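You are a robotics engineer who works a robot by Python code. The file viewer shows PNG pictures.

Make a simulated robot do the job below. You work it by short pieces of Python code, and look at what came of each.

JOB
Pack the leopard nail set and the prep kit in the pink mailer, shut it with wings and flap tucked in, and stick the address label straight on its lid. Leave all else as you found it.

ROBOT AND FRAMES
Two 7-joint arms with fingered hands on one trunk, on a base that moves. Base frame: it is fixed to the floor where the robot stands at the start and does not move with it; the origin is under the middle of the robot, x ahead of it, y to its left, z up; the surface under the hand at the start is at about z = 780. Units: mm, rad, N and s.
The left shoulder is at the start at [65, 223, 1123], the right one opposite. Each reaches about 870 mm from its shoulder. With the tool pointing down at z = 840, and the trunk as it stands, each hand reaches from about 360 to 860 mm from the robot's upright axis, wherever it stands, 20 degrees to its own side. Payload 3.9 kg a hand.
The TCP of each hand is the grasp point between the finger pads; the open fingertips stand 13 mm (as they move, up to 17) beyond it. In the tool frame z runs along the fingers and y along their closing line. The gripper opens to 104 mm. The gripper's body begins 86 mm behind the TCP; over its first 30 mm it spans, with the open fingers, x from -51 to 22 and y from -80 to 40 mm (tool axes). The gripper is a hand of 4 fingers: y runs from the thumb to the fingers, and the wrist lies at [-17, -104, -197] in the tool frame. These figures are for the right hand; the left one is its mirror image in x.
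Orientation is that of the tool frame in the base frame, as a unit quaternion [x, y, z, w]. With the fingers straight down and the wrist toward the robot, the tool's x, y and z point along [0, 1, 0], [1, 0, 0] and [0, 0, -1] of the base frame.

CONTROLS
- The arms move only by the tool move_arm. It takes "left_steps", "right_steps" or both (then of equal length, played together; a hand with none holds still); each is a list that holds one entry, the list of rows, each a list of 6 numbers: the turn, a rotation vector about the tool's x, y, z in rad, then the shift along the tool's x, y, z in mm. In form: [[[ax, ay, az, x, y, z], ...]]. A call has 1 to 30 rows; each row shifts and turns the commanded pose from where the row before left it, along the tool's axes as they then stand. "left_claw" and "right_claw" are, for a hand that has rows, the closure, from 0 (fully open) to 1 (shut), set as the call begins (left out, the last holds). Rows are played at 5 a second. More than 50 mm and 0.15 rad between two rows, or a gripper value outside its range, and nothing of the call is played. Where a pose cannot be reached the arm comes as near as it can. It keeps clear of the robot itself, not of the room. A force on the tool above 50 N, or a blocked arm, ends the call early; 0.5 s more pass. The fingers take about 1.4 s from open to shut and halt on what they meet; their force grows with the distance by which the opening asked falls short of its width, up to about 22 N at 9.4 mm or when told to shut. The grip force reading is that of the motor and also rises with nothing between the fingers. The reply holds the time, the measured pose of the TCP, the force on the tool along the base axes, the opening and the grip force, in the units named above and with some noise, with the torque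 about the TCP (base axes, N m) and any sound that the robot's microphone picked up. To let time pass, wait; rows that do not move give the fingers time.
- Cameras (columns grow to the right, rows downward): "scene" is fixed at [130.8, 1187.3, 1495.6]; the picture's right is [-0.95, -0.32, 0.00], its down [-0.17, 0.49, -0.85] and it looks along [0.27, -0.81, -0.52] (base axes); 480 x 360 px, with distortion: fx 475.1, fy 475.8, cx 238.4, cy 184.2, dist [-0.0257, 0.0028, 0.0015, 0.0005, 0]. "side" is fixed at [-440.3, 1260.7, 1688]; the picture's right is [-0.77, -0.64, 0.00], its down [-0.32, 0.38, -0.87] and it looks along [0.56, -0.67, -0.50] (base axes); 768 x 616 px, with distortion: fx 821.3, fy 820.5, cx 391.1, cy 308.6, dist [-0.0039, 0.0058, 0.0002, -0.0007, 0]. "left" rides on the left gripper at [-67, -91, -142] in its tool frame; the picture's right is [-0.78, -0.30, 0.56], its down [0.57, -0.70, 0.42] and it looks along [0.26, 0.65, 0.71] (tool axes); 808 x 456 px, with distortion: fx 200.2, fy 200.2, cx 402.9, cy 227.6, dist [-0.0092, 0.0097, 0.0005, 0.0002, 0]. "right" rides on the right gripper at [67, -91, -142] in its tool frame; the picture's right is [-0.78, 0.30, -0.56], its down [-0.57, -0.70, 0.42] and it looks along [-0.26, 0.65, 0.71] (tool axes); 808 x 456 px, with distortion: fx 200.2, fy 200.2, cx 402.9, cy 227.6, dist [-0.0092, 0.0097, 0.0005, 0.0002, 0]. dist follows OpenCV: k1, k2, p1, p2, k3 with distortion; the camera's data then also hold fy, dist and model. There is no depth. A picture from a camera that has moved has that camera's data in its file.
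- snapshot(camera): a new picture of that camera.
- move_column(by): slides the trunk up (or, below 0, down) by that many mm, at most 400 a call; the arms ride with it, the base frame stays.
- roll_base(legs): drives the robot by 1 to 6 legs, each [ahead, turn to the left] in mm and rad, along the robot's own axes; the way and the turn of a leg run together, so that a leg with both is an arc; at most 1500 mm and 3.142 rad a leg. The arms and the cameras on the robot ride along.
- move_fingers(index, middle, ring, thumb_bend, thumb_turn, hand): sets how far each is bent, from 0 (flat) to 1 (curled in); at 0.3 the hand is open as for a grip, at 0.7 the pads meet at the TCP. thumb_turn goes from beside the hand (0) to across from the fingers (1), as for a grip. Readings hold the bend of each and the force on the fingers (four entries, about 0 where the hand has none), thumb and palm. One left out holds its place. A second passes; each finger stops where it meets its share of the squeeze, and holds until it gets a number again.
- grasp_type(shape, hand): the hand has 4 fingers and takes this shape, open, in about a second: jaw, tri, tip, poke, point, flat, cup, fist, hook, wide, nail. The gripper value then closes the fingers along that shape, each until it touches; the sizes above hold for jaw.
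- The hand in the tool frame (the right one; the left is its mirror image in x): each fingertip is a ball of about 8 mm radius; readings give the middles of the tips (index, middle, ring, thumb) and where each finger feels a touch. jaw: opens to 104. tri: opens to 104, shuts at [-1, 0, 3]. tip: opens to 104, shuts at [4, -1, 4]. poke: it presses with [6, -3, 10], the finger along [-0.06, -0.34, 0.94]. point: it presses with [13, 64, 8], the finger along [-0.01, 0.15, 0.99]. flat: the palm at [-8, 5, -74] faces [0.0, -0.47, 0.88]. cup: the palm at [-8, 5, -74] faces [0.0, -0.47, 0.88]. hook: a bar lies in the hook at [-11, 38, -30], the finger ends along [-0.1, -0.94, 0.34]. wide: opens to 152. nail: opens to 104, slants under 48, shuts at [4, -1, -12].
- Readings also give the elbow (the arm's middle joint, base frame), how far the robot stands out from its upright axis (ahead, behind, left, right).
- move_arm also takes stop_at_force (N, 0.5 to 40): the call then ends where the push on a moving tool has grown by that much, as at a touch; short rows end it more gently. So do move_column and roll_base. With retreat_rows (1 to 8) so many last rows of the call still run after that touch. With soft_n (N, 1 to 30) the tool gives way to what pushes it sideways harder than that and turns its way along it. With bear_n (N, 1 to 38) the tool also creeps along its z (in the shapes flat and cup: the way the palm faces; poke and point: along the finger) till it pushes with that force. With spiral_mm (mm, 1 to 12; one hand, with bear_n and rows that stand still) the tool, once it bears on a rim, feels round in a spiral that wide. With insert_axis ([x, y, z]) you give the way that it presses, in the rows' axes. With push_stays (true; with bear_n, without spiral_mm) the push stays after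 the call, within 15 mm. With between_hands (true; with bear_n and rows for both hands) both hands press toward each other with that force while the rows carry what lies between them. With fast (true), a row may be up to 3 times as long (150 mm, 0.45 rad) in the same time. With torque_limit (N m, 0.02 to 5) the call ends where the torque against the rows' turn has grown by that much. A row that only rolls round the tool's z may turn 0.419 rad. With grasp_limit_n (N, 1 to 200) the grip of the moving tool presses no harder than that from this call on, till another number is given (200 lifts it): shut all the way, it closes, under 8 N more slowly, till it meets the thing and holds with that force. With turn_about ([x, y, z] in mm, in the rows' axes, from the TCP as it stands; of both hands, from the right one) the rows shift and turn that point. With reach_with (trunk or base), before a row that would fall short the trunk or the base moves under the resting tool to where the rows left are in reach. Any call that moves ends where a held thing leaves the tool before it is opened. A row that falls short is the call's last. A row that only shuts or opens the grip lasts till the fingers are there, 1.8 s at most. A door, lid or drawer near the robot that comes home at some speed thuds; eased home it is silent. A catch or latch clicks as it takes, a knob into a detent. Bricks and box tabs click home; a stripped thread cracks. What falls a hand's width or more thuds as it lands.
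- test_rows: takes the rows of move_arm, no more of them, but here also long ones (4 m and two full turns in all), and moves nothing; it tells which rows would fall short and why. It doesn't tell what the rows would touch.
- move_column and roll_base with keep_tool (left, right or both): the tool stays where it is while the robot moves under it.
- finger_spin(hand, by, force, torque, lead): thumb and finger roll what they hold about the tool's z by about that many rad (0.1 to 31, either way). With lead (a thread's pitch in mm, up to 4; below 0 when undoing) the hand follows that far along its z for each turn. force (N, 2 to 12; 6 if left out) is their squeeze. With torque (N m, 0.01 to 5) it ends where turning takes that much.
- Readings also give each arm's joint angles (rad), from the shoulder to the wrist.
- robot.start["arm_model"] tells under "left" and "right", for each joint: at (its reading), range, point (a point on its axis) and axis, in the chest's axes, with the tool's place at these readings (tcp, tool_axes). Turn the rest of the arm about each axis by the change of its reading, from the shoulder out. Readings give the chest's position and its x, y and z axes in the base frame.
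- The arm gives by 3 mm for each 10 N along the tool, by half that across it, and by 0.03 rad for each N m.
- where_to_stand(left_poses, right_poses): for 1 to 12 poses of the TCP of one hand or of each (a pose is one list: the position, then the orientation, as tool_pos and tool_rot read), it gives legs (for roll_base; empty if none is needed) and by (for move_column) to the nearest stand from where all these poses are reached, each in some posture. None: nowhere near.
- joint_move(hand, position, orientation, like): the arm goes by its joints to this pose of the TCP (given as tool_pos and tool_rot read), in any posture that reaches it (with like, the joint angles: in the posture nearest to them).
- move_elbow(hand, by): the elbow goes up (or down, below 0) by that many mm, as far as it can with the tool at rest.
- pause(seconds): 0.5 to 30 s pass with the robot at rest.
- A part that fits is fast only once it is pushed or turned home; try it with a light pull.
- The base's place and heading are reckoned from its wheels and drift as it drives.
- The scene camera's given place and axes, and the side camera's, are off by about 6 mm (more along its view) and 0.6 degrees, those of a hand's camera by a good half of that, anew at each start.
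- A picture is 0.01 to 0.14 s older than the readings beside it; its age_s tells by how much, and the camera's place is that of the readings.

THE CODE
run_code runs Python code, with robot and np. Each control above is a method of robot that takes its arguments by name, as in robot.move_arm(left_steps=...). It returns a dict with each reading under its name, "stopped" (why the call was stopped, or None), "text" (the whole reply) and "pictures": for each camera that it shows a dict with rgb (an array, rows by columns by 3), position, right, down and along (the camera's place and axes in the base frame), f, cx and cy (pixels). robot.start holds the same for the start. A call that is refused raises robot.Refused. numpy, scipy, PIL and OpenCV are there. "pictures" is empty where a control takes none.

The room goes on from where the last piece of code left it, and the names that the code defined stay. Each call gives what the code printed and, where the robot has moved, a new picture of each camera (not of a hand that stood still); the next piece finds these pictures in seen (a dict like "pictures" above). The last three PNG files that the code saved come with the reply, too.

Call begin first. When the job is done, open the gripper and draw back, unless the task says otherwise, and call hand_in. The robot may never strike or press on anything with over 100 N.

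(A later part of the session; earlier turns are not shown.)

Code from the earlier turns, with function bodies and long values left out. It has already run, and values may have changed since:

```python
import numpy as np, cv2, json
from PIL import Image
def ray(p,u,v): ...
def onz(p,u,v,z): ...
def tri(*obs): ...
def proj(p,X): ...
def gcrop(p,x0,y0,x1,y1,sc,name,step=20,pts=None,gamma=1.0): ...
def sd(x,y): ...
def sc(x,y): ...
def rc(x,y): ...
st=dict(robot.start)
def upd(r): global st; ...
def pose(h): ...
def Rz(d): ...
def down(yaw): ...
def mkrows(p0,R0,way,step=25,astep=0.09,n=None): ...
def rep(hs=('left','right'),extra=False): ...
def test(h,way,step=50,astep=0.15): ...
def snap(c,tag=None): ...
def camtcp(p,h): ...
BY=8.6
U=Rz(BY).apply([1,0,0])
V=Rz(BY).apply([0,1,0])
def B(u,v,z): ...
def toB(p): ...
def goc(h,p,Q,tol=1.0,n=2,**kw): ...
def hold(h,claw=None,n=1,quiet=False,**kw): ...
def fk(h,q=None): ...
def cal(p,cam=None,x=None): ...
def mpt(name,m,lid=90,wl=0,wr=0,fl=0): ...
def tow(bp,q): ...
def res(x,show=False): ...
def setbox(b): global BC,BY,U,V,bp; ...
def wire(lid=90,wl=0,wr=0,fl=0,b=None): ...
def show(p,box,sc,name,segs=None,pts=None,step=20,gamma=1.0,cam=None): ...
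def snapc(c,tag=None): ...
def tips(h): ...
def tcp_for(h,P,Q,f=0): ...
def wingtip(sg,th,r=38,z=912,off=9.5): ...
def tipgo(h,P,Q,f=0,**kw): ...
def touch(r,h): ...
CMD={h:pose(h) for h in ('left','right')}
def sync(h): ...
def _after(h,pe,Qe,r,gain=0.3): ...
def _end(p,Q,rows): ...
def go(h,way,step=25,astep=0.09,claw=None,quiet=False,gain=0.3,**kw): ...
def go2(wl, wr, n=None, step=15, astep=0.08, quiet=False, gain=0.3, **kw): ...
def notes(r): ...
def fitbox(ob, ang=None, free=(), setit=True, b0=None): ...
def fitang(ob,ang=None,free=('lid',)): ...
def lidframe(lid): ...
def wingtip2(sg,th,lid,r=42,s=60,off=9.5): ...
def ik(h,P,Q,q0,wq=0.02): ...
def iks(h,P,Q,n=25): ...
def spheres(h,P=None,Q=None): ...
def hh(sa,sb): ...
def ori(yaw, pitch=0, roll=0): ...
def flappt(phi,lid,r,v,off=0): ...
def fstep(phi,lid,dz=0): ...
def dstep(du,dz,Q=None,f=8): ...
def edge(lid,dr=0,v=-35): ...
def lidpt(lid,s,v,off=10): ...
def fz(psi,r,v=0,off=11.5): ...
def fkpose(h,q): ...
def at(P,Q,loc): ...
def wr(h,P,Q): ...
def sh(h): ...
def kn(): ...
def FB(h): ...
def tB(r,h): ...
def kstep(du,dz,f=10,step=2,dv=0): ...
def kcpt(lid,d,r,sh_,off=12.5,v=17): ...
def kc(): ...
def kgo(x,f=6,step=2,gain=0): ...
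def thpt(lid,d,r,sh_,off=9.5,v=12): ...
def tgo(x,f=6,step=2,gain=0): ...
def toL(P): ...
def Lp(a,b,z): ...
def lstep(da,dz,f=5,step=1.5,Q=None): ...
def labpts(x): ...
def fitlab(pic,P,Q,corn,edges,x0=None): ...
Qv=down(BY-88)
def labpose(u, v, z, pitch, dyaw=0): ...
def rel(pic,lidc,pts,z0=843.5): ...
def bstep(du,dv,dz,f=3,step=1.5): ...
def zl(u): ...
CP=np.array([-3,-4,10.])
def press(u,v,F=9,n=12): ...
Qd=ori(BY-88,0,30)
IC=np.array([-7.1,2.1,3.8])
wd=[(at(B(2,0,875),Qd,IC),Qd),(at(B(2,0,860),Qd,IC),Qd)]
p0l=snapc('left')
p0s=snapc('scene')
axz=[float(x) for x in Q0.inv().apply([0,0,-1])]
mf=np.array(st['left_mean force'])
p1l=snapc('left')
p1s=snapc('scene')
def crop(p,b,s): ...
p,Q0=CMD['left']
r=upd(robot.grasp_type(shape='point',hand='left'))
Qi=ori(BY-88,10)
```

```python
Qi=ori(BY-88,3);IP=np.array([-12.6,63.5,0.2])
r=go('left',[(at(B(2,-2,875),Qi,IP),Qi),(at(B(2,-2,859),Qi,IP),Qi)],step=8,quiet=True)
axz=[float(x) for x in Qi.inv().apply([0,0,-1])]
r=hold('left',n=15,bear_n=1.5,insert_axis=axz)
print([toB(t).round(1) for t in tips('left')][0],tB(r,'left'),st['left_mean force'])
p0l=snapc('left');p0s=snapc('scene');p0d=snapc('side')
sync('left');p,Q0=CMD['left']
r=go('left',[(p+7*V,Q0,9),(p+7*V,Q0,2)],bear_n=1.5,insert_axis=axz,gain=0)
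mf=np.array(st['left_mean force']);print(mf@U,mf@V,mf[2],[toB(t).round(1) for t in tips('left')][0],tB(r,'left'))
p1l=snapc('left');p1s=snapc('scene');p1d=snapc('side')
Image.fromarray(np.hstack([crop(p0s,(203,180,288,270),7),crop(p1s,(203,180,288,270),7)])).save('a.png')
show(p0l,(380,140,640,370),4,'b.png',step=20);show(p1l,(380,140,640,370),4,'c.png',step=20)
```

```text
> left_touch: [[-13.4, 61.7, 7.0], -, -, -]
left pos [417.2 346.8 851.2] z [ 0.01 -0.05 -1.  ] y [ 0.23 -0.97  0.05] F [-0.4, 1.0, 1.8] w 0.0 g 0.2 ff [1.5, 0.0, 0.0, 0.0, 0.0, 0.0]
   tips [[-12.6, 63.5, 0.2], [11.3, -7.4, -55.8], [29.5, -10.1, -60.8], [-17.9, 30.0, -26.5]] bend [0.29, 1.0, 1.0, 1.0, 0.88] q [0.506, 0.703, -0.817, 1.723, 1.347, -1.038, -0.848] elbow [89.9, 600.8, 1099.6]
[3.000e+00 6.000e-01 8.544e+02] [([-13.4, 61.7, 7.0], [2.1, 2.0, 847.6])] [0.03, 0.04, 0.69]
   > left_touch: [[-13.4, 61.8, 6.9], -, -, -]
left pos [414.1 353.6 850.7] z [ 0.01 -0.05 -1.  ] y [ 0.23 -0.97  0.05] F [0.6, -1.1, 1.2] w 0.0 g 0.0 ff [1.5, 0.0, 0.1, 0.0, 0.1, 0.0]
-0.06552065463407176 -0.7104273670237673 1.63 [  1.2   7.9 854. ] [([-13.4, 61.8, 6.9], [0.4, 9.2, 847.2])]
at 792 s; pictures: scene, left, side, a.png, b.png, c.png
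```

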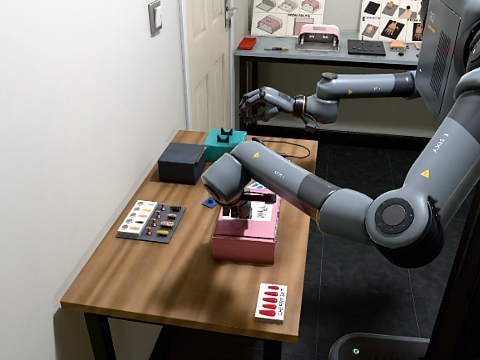

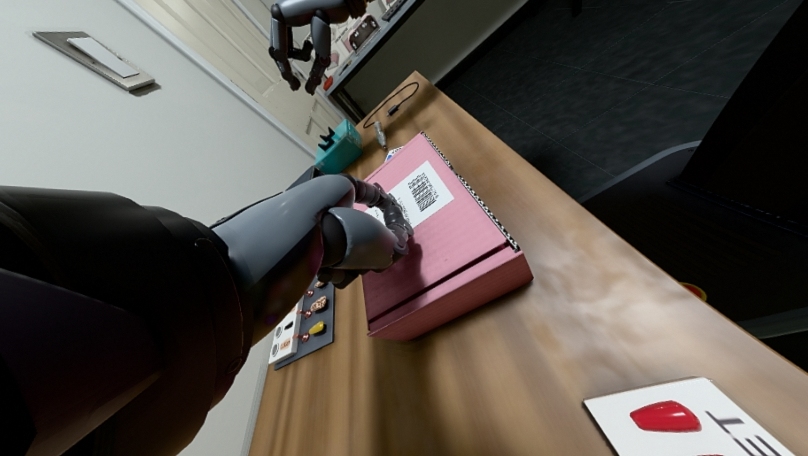

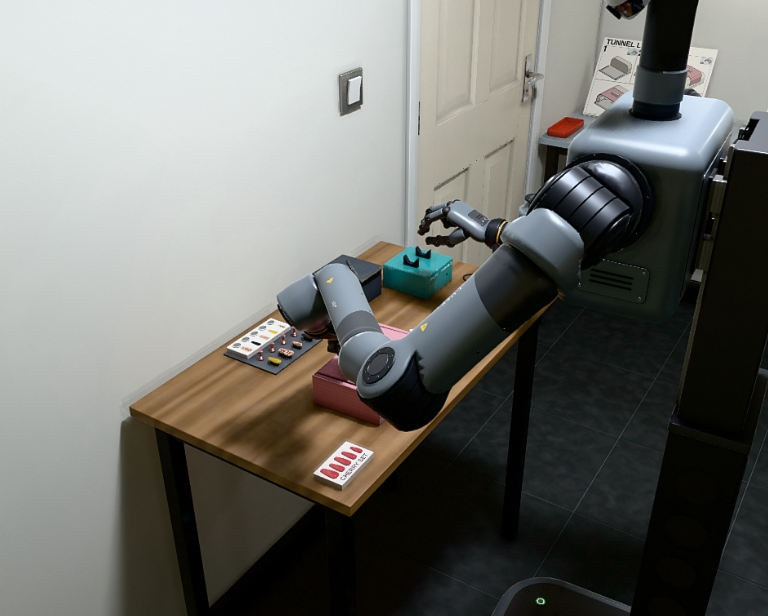

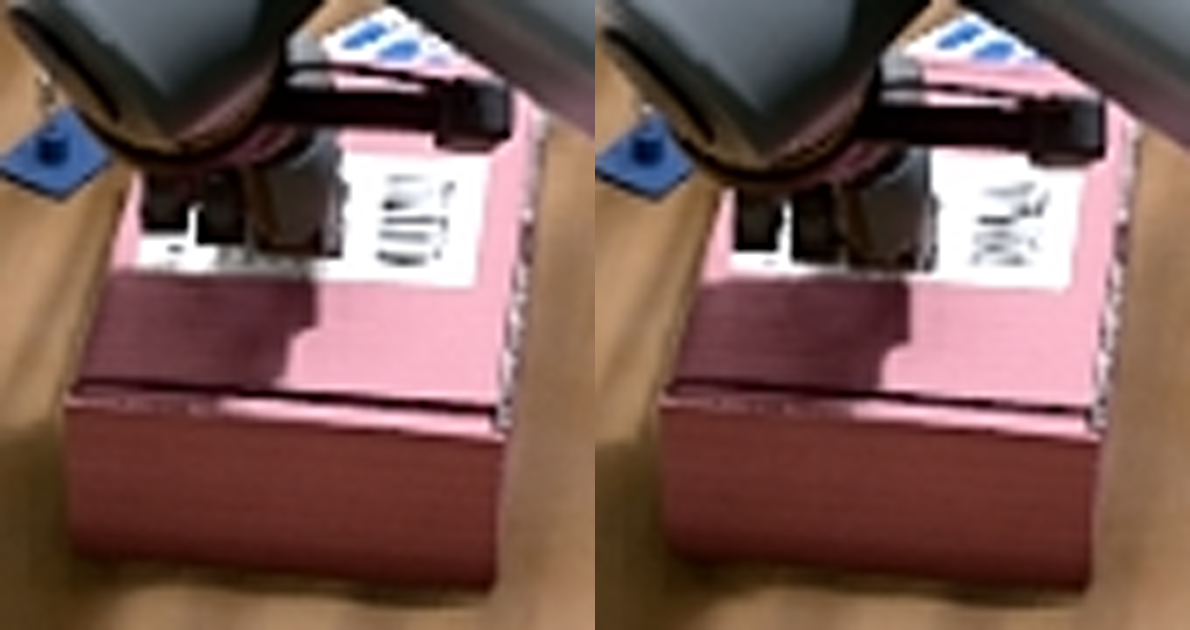

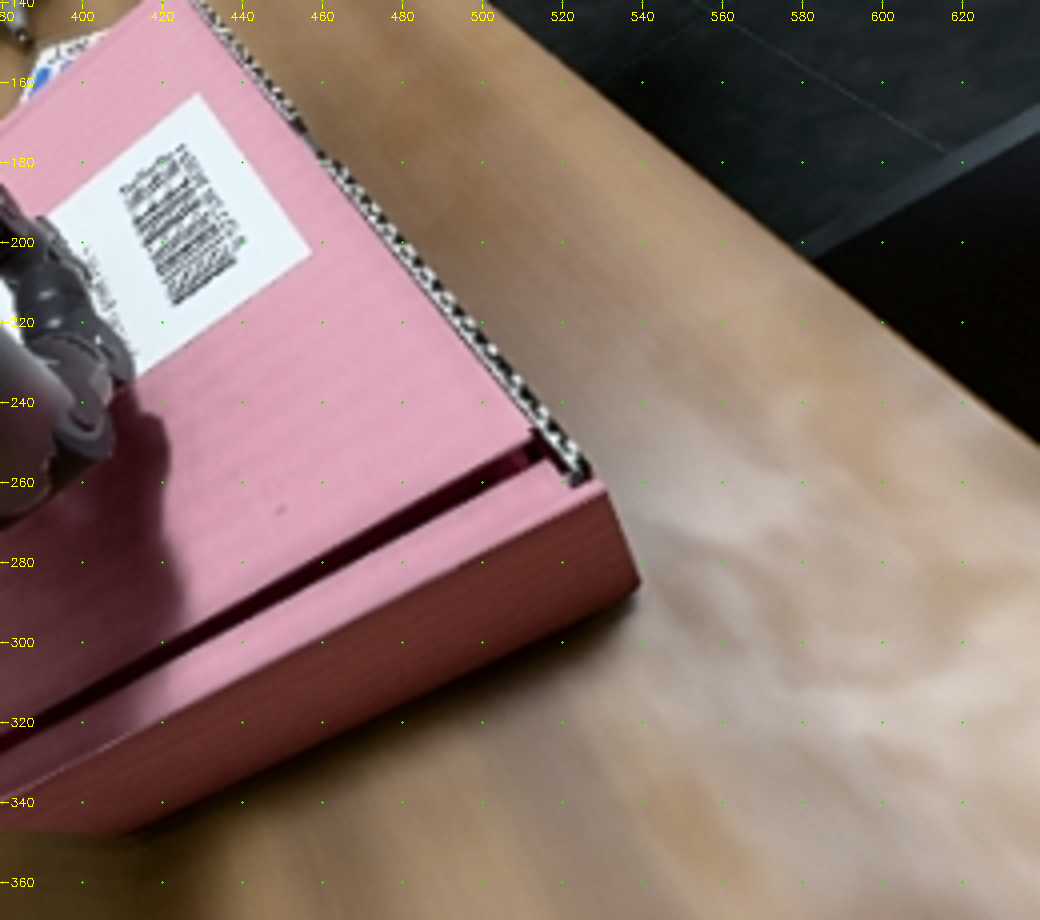

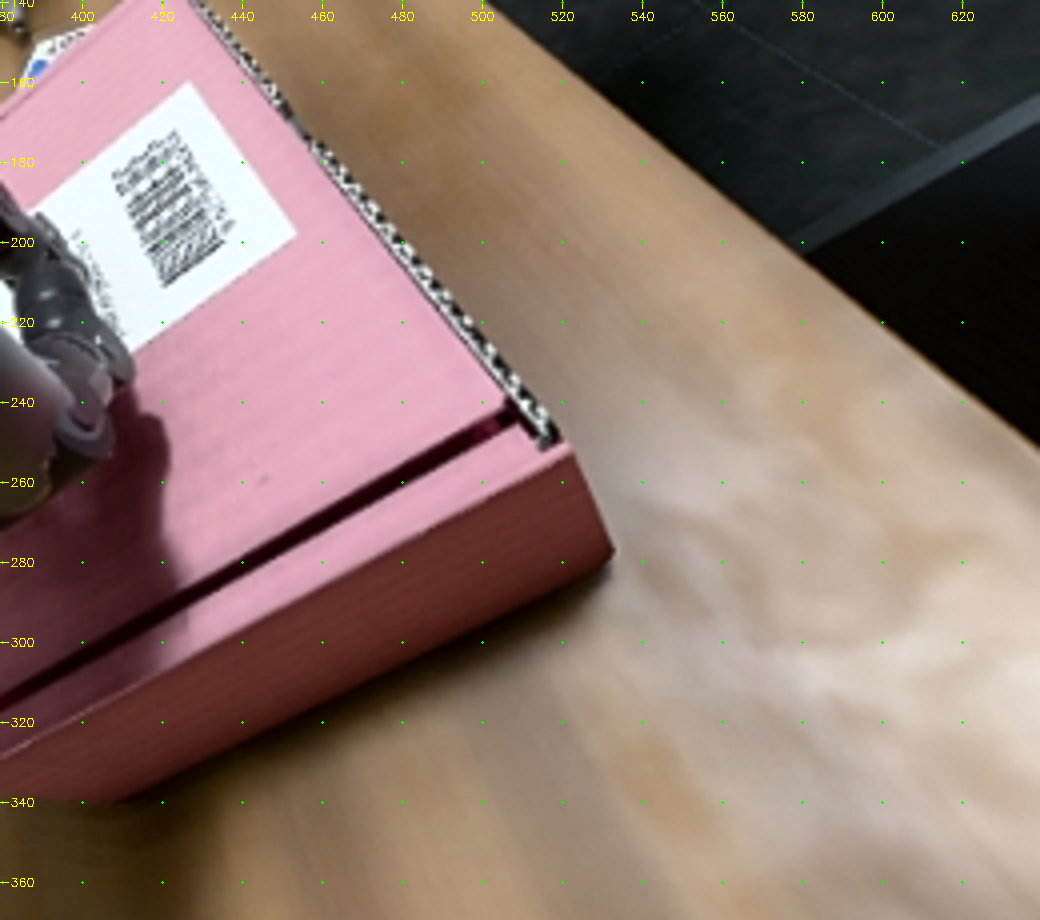

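```python
sync('left');p,Q0=CMD['left']
r=go('left',[(p+[0,0,15],Q0),(B(20,30,905),Qv)],step=10,astep=0.07,quiet=True)
r=upd(robot.grasp_type(shape='tip',hand='left'))
sync('left');hold('left',claw=1.0,n=8,grasp_limit_n=8,quiet=True)
go('left',[(at(B(2,0,865),Qv,CP),Qv),(at(B(2,0,852),Qv,CP),Qv)],step=8,quiet=True)
r=hold('left',n=16,bear_n=14);print(st['left_mean force'])
r=hold('left',n=6,bear_n=6,quiet=True)
def rub(u,v):
    sync('left');p,Q0=CMD['left'];t=at(B(u,v,0),Qv,CP);t[2]=p[2]
    r=go('left',[(t,Q0)],step=6,bear_n=6,quiet=True,gain=0)
    P,Q=pose('left');print(toB(P+Q.apply(CP)).round(1),FB('left'),r['stopped'])
rub(44,0)
ps=snapc('scene');show(ps,(201,169,301,269),8,'c.png',step=10,segs=wire(0,90,90,90)[:10])
```

```text
> left_touch: [-, -, -, [-1.5, -8.7, 11.5]]
left pos [423.9 279.2 857.3] z [ 0.01  0.   -1.  ] y [ 0.23 -0.97  0.  ] F [-1.4, 1.8, 13.4] w 0.2 g 8.2 ff [0.0, 0.0, 0.0, 0.1, 17.0, 0.0]
   tips [[-7.1, 3.3, 3.9], [11.5, -3.3, -51.5], [30.4, -6.0, -59.3], [1.6, -5.3, 2.9]] bend [0.7, 0.96, 0.98, 0.7, 1.0] q [0.586, 0.572, -0.925, 1.705, 1.176, -1.042, -0.653] elbow [118.5, 571.7, 1092.1]
[-1.53, 1.82, 12.52]
[4.33e+01 4.00e-01 8.48e+02] [-1.7 -1.3  5.7] None
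at 810 s; pictures: scene, left, side, c.png
```

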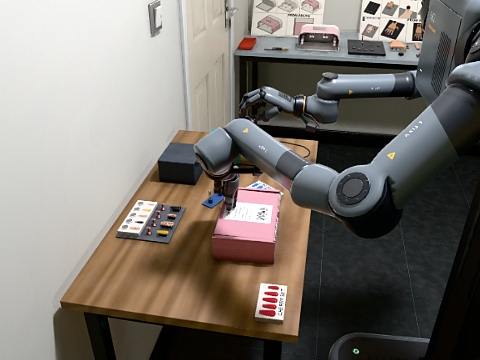

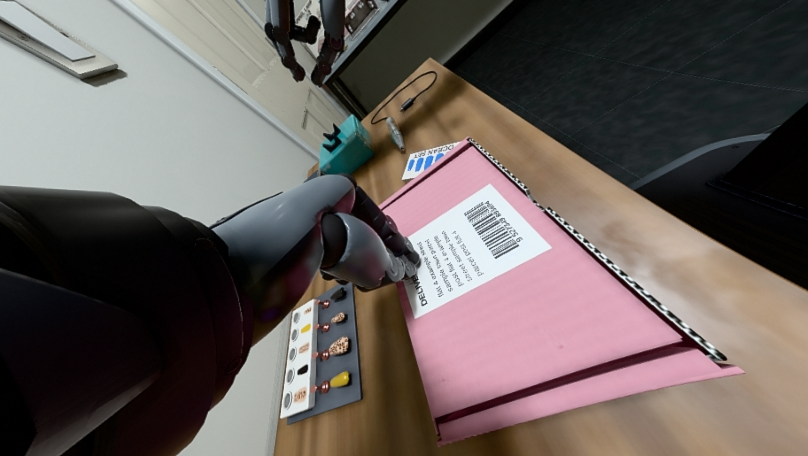

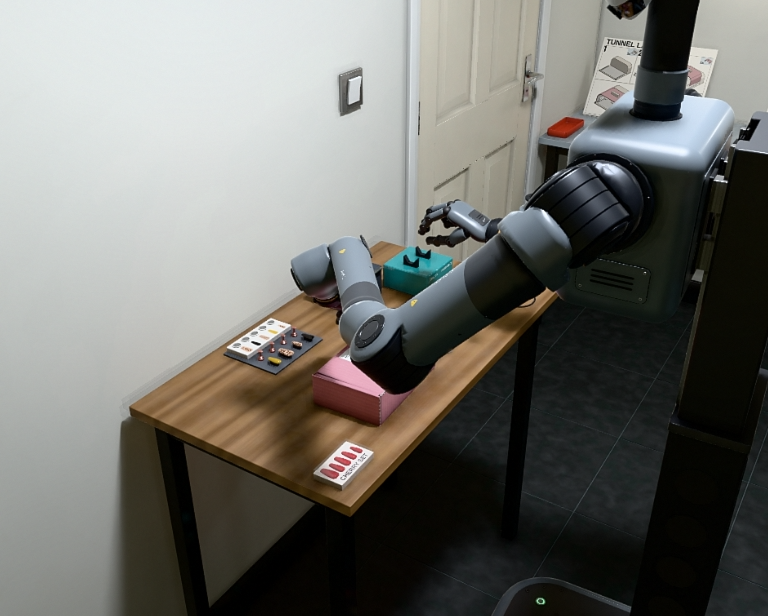

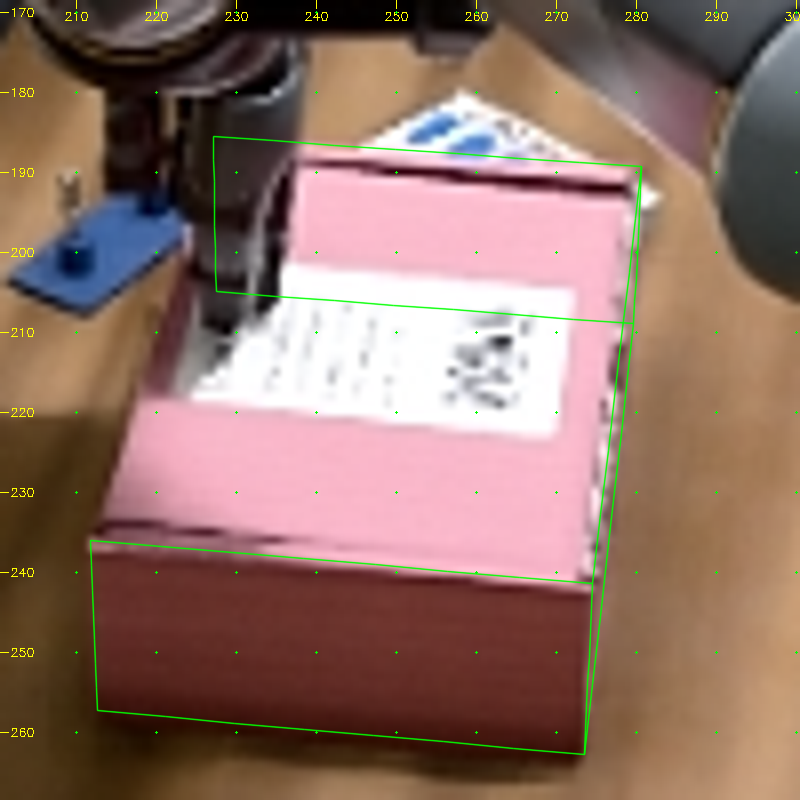

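```python
for u,v in [(44,-23),(-40,-23),(-40,22),(44,22),(44,0),(-42,0)]: rub(u,v)
r=hold('left',n=15,bear_n=10,quiet=True)
sync('left');p,Q0=CMD['left']
r=go('left',[(p+[0,0,12],Q0)],step=2,quiet=True)
r=go('left',[(B(0,30,920),Qv),(B(50,110,910),Qv)],step=15,quiet=True)
upd(robot.pause(seconds=5))
pl=snapc('left');ps=snapc('scene')
show(pl,(360,110,560,300),5,'b.png',step=10)
show(ps,(201,169,301,269),10,'c.png',step=10)
```

```text
[ 46.5 -21.4 849.6] [-0.9  2.5  7.6] None
[-40.7 -23.7 845.2] [ 1.4 -0.2  5.4] None
[-40.6  19.9 844.9] [-1.2 -2.   7.3] None
[ 40.8  22.4 849.2] [-1.9 -1.1  6.1] None
[ 47.3   1.8 848.2] [-0.7  0.4  5.2] None
[-4.320e+01  4.000e-01  8.456e+02] [0.  0.7 5.8] None
at 840 s; pictures: scene, left, side, b.png, c.png
```

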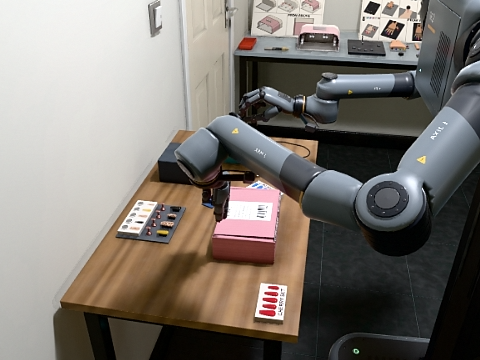

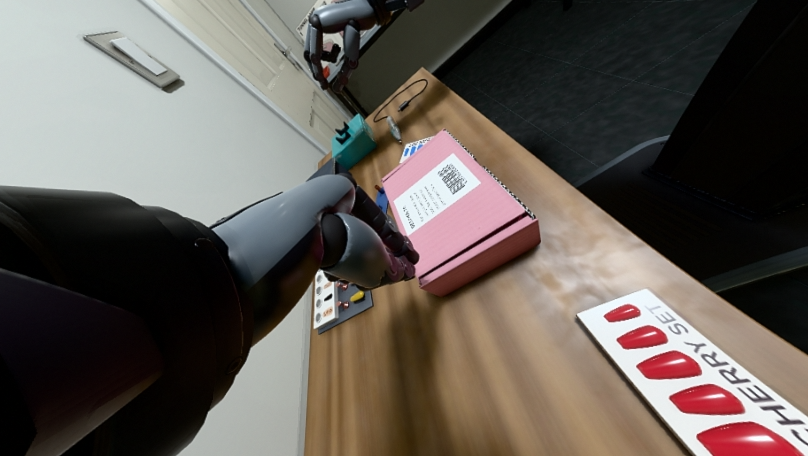

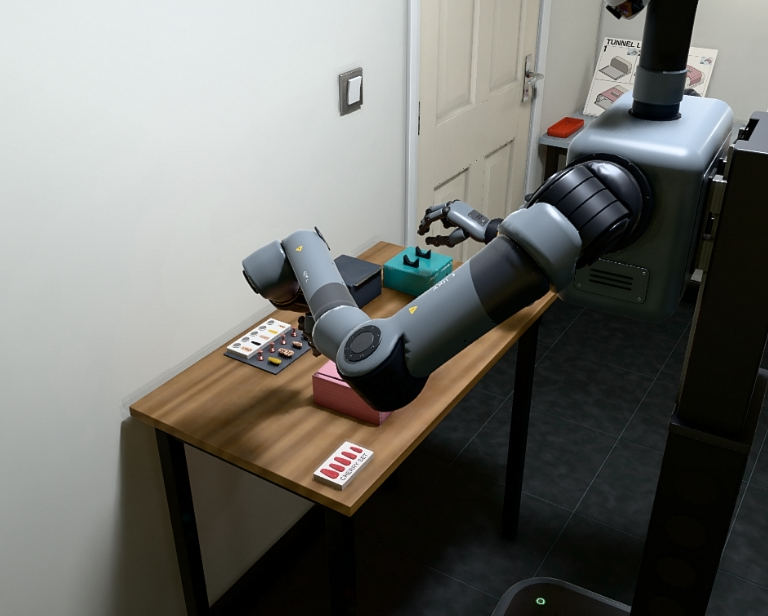

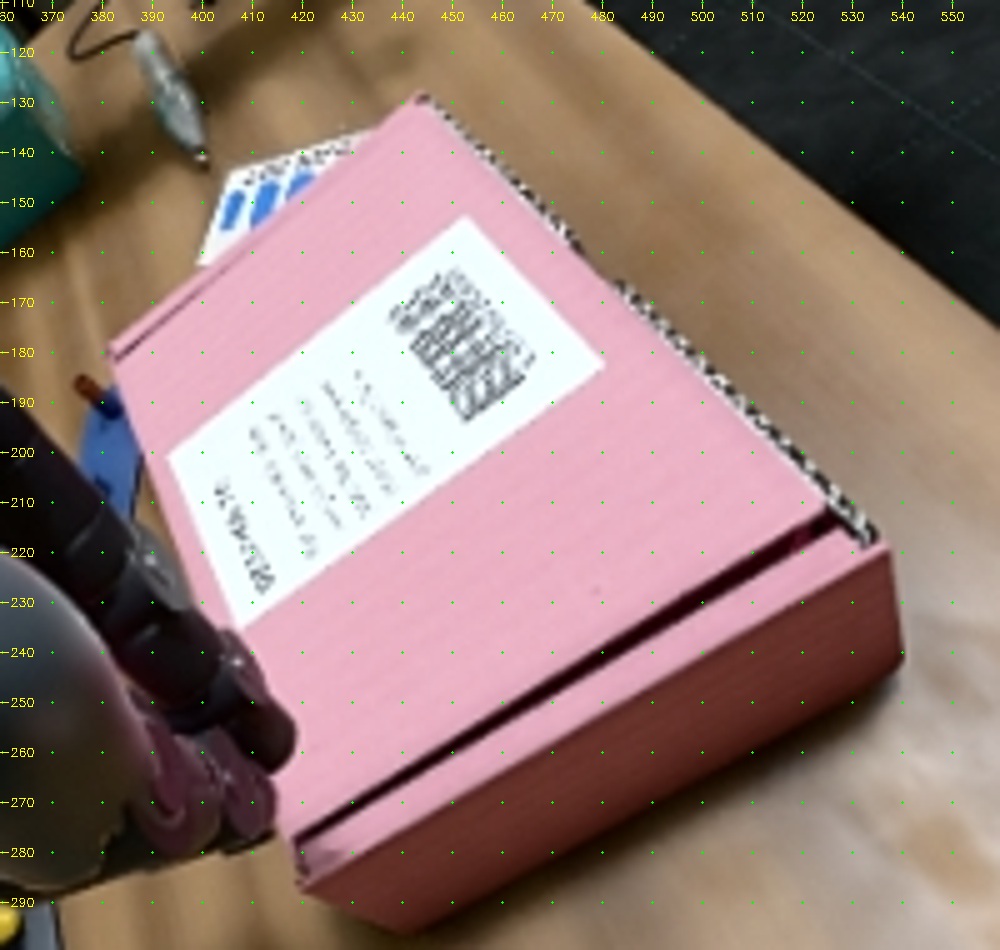

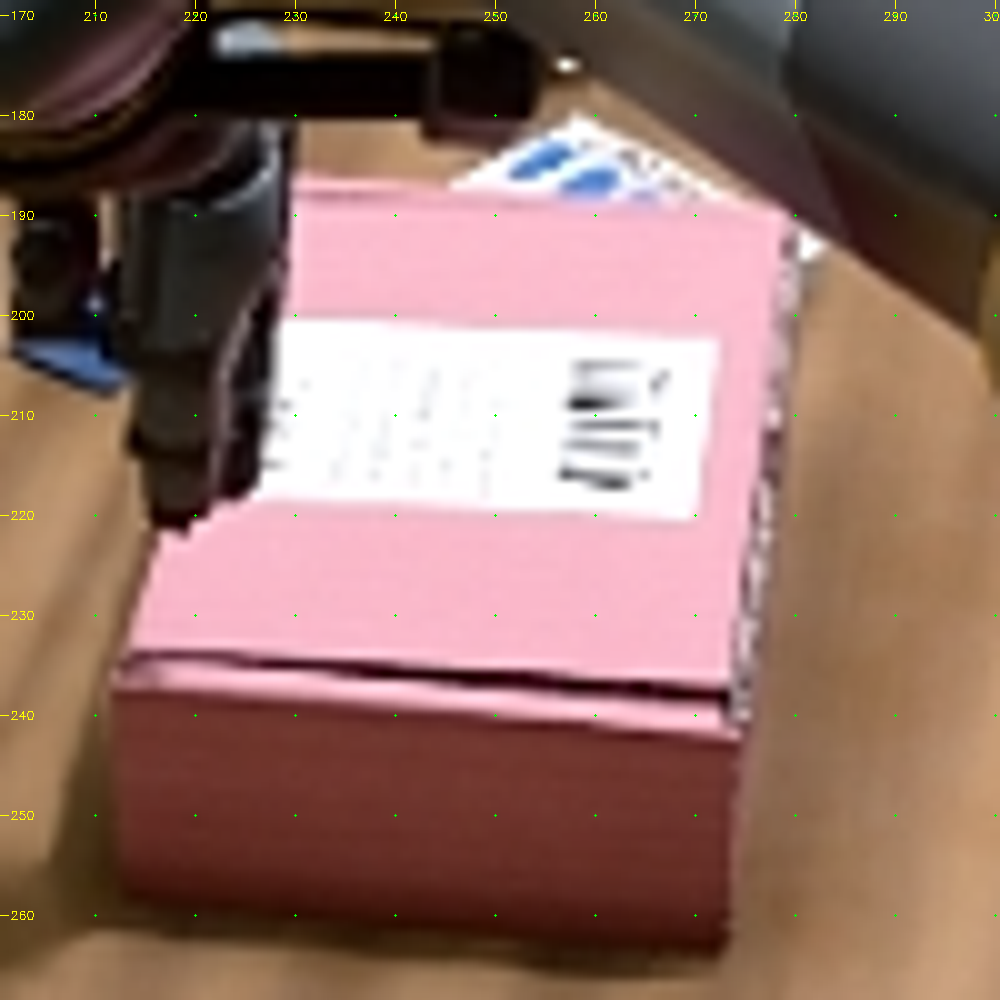

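```python
wl=[(B(40,170,1000),down(BY-70)),(B(0,290,1080),down(BY-50))]
test('left',wl)
r=go('left',wl,step=25)
r=upd(robot.grasp_type(shape='jaw',hand='left'))
r=upd(robot.grasp_type(shape='jaw',hand='right'))
sync('left');sync('right')
hold('left',claw=0,n=3,grasp_limit_n=200,quiet=True);hold('right',claw=0,n=3,grasp_limit_n=200,quiet=True)
r=upd(robot.move_column(by=170))
upd(robot.pause(seconds=20))
rep(['left','right'])
ps=snapc('scene');pd=snapc('side');pl=snapc('left')
s0=robot.start['pictures']
Image.fromarray(np.hstack([crop(s0['scene'],(50,110,340,350),3),crop(ps,(50,110,340,350),3)])).save('a.png')
Image.fromarray(np.hstack([crop(s0['side'],(200,220,560,520),2.5),crop(pd,(200,220,560,520),2.5)])).save('b.png')
```

```text
every row is in reach
left fingertips at the last pose, as now bent (base frame): [[360.0, 558.0, 1075.0], [366.0, 576.0, 1125.0], [375.0, 593.0, 1133.0], [358.0, 571.0, 1076.0]]
left pos [ 362.6  566.6 1076.7] z [-0.01 -0.   -1.  ] y [ 0.77 -0.63 -0.  ] F [-0.8, 0.2, 0.4] w 0.2 g 8.1 ff [0.1, 0.0, 0.0, 0.0, 0.0, 0.1]
left pos [ 361.8  567.8 1245.2] z [-0.01 -0.   -1.  ] y [ 0.77 -0.63 -0.01] F [0.0, -0.9, 1.3] w 95.6 g 0.0 ff [0.0, 0.0, 0.0, 0.1, 0.0, 0.0]
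right pos [ 5.188e+02 -2.000e-01  1.137e+03] z [ 0.81  0.15 -0.57] y [0.56 0.11 0.82] F [0.4, 0.1, -0.2] w 94.3 g 0.0 ff [0.0, 0.1, 0.0, 0.0, 0.0, 0.0]
at 872 s; pictures: scene, right, left, side, a.png, b.png
```

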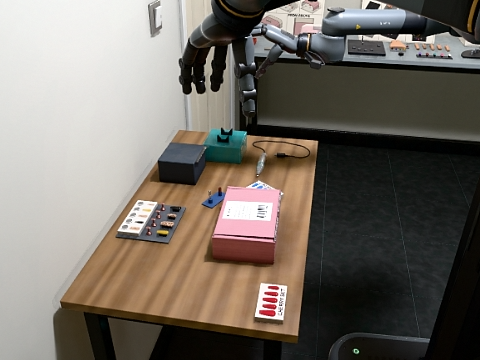

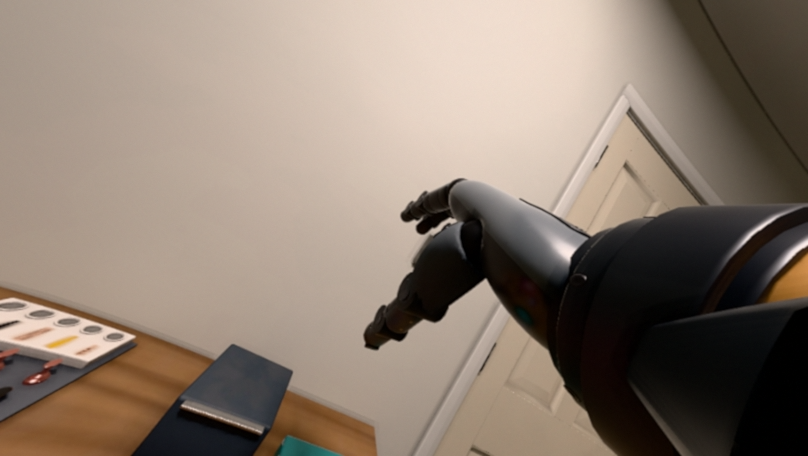

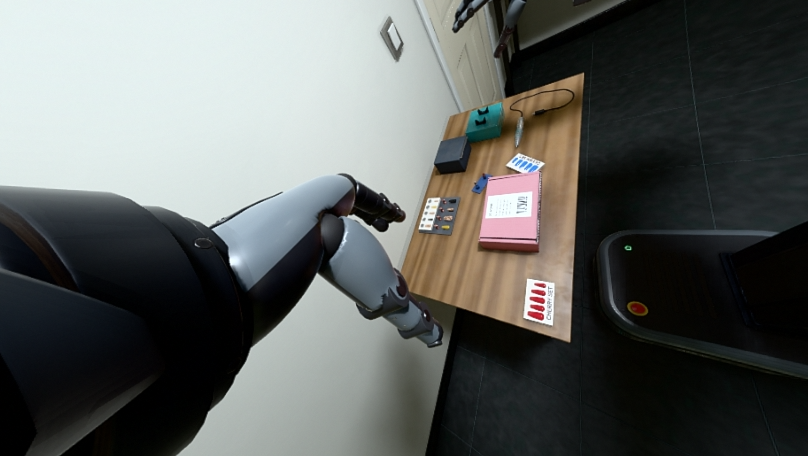

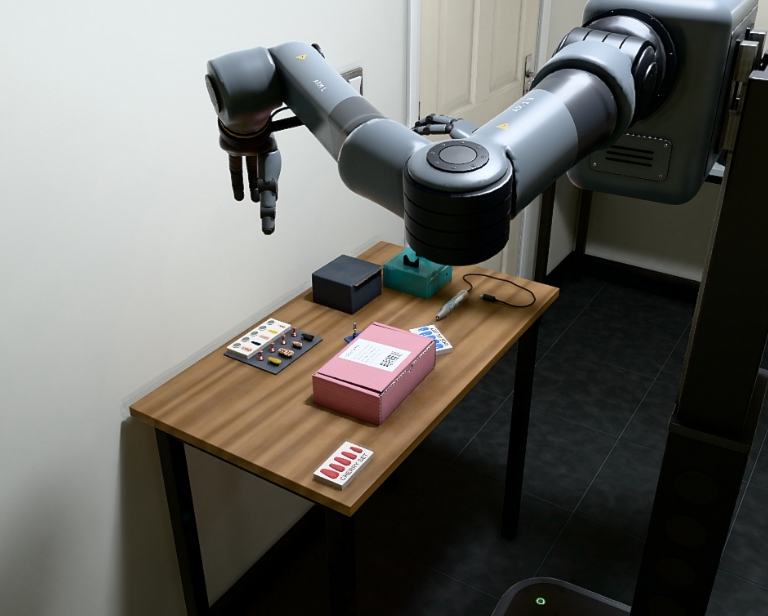

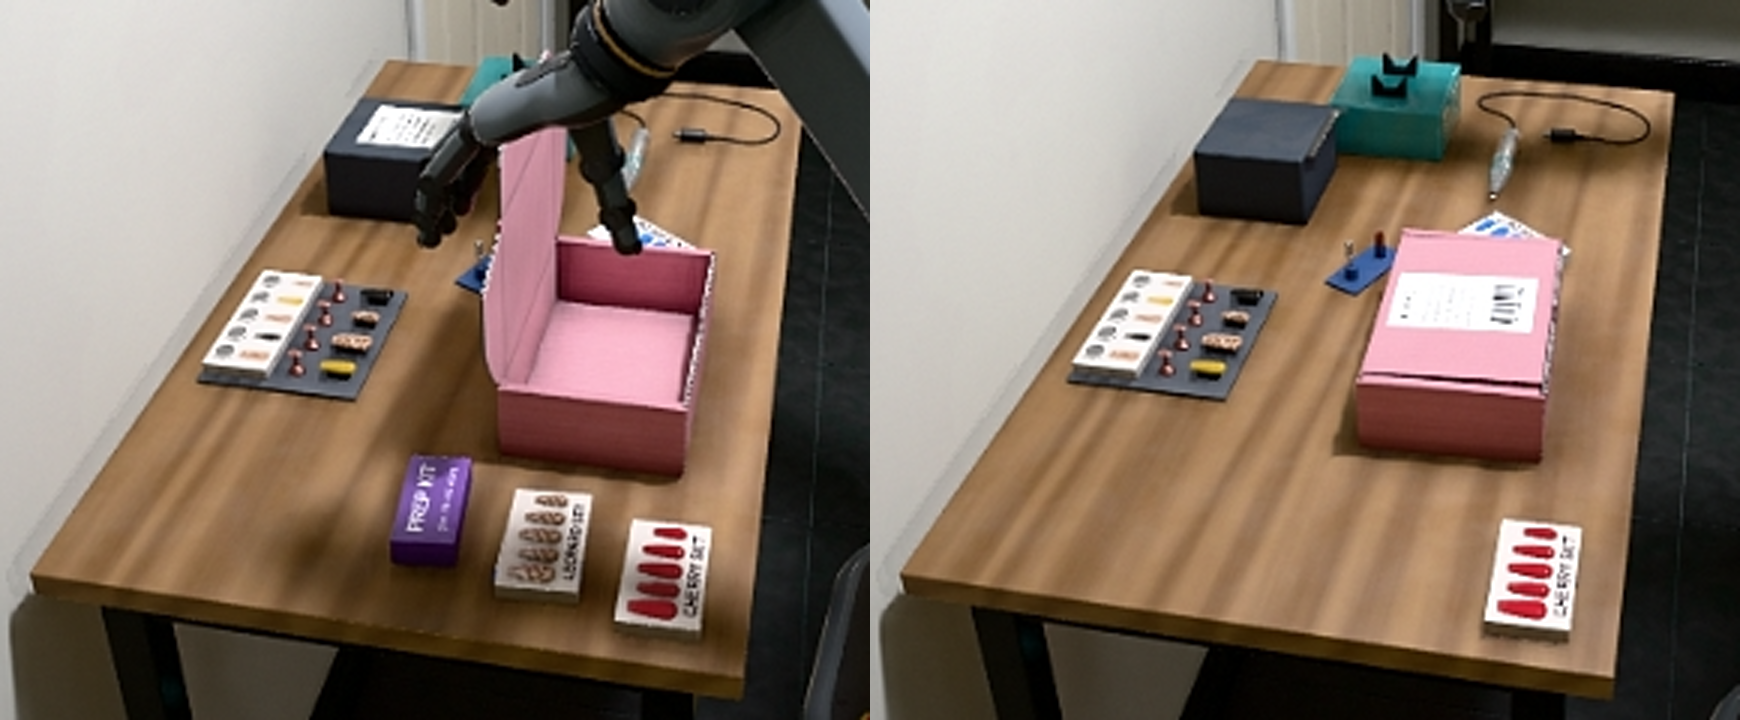

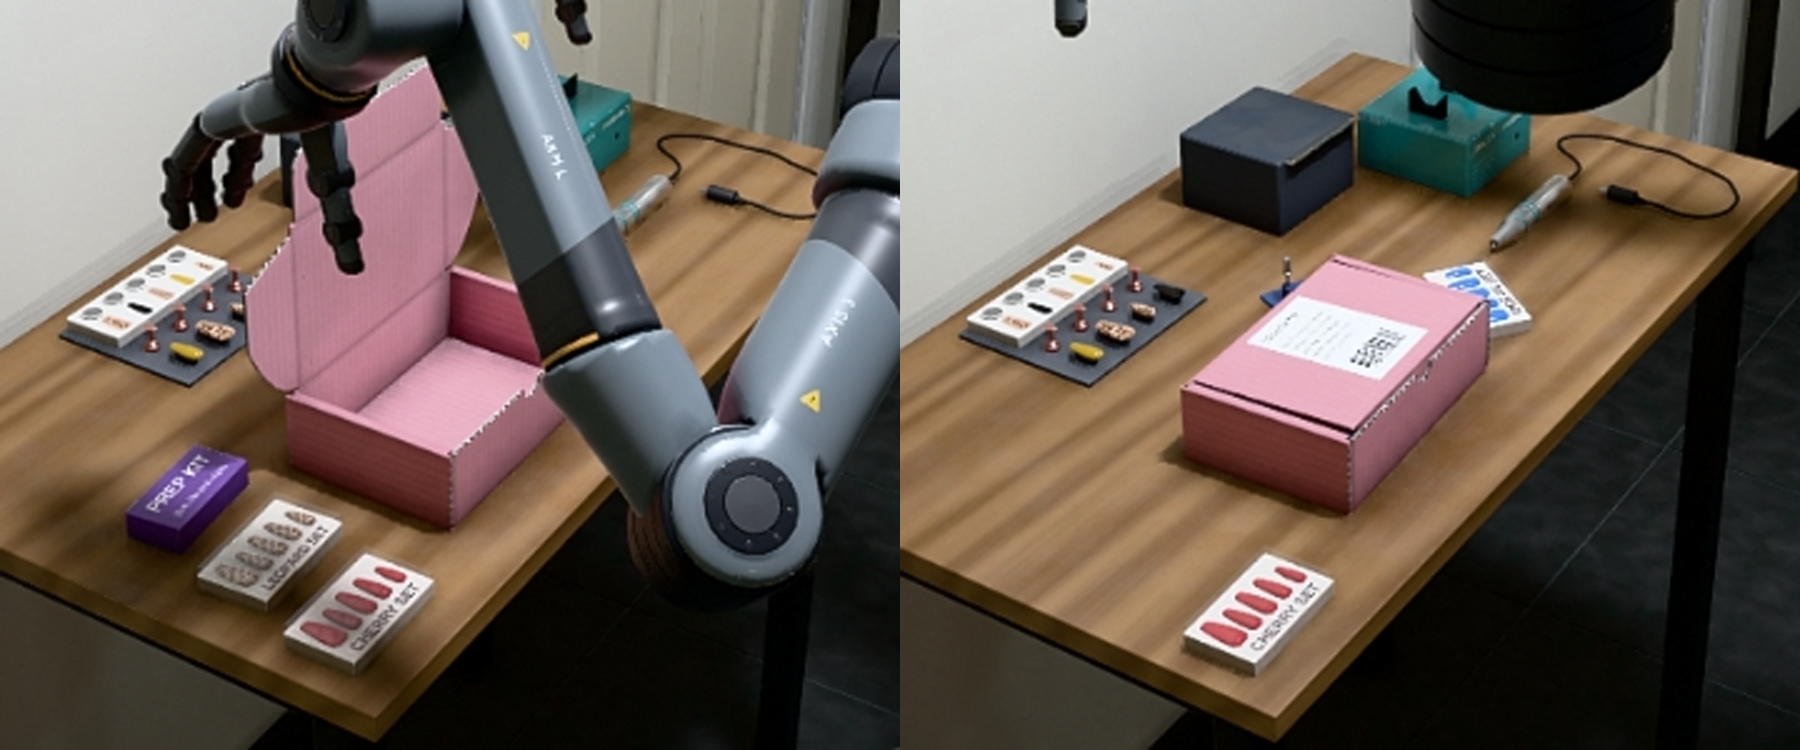

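Request:
hand_in()

```text
Handed in.
```

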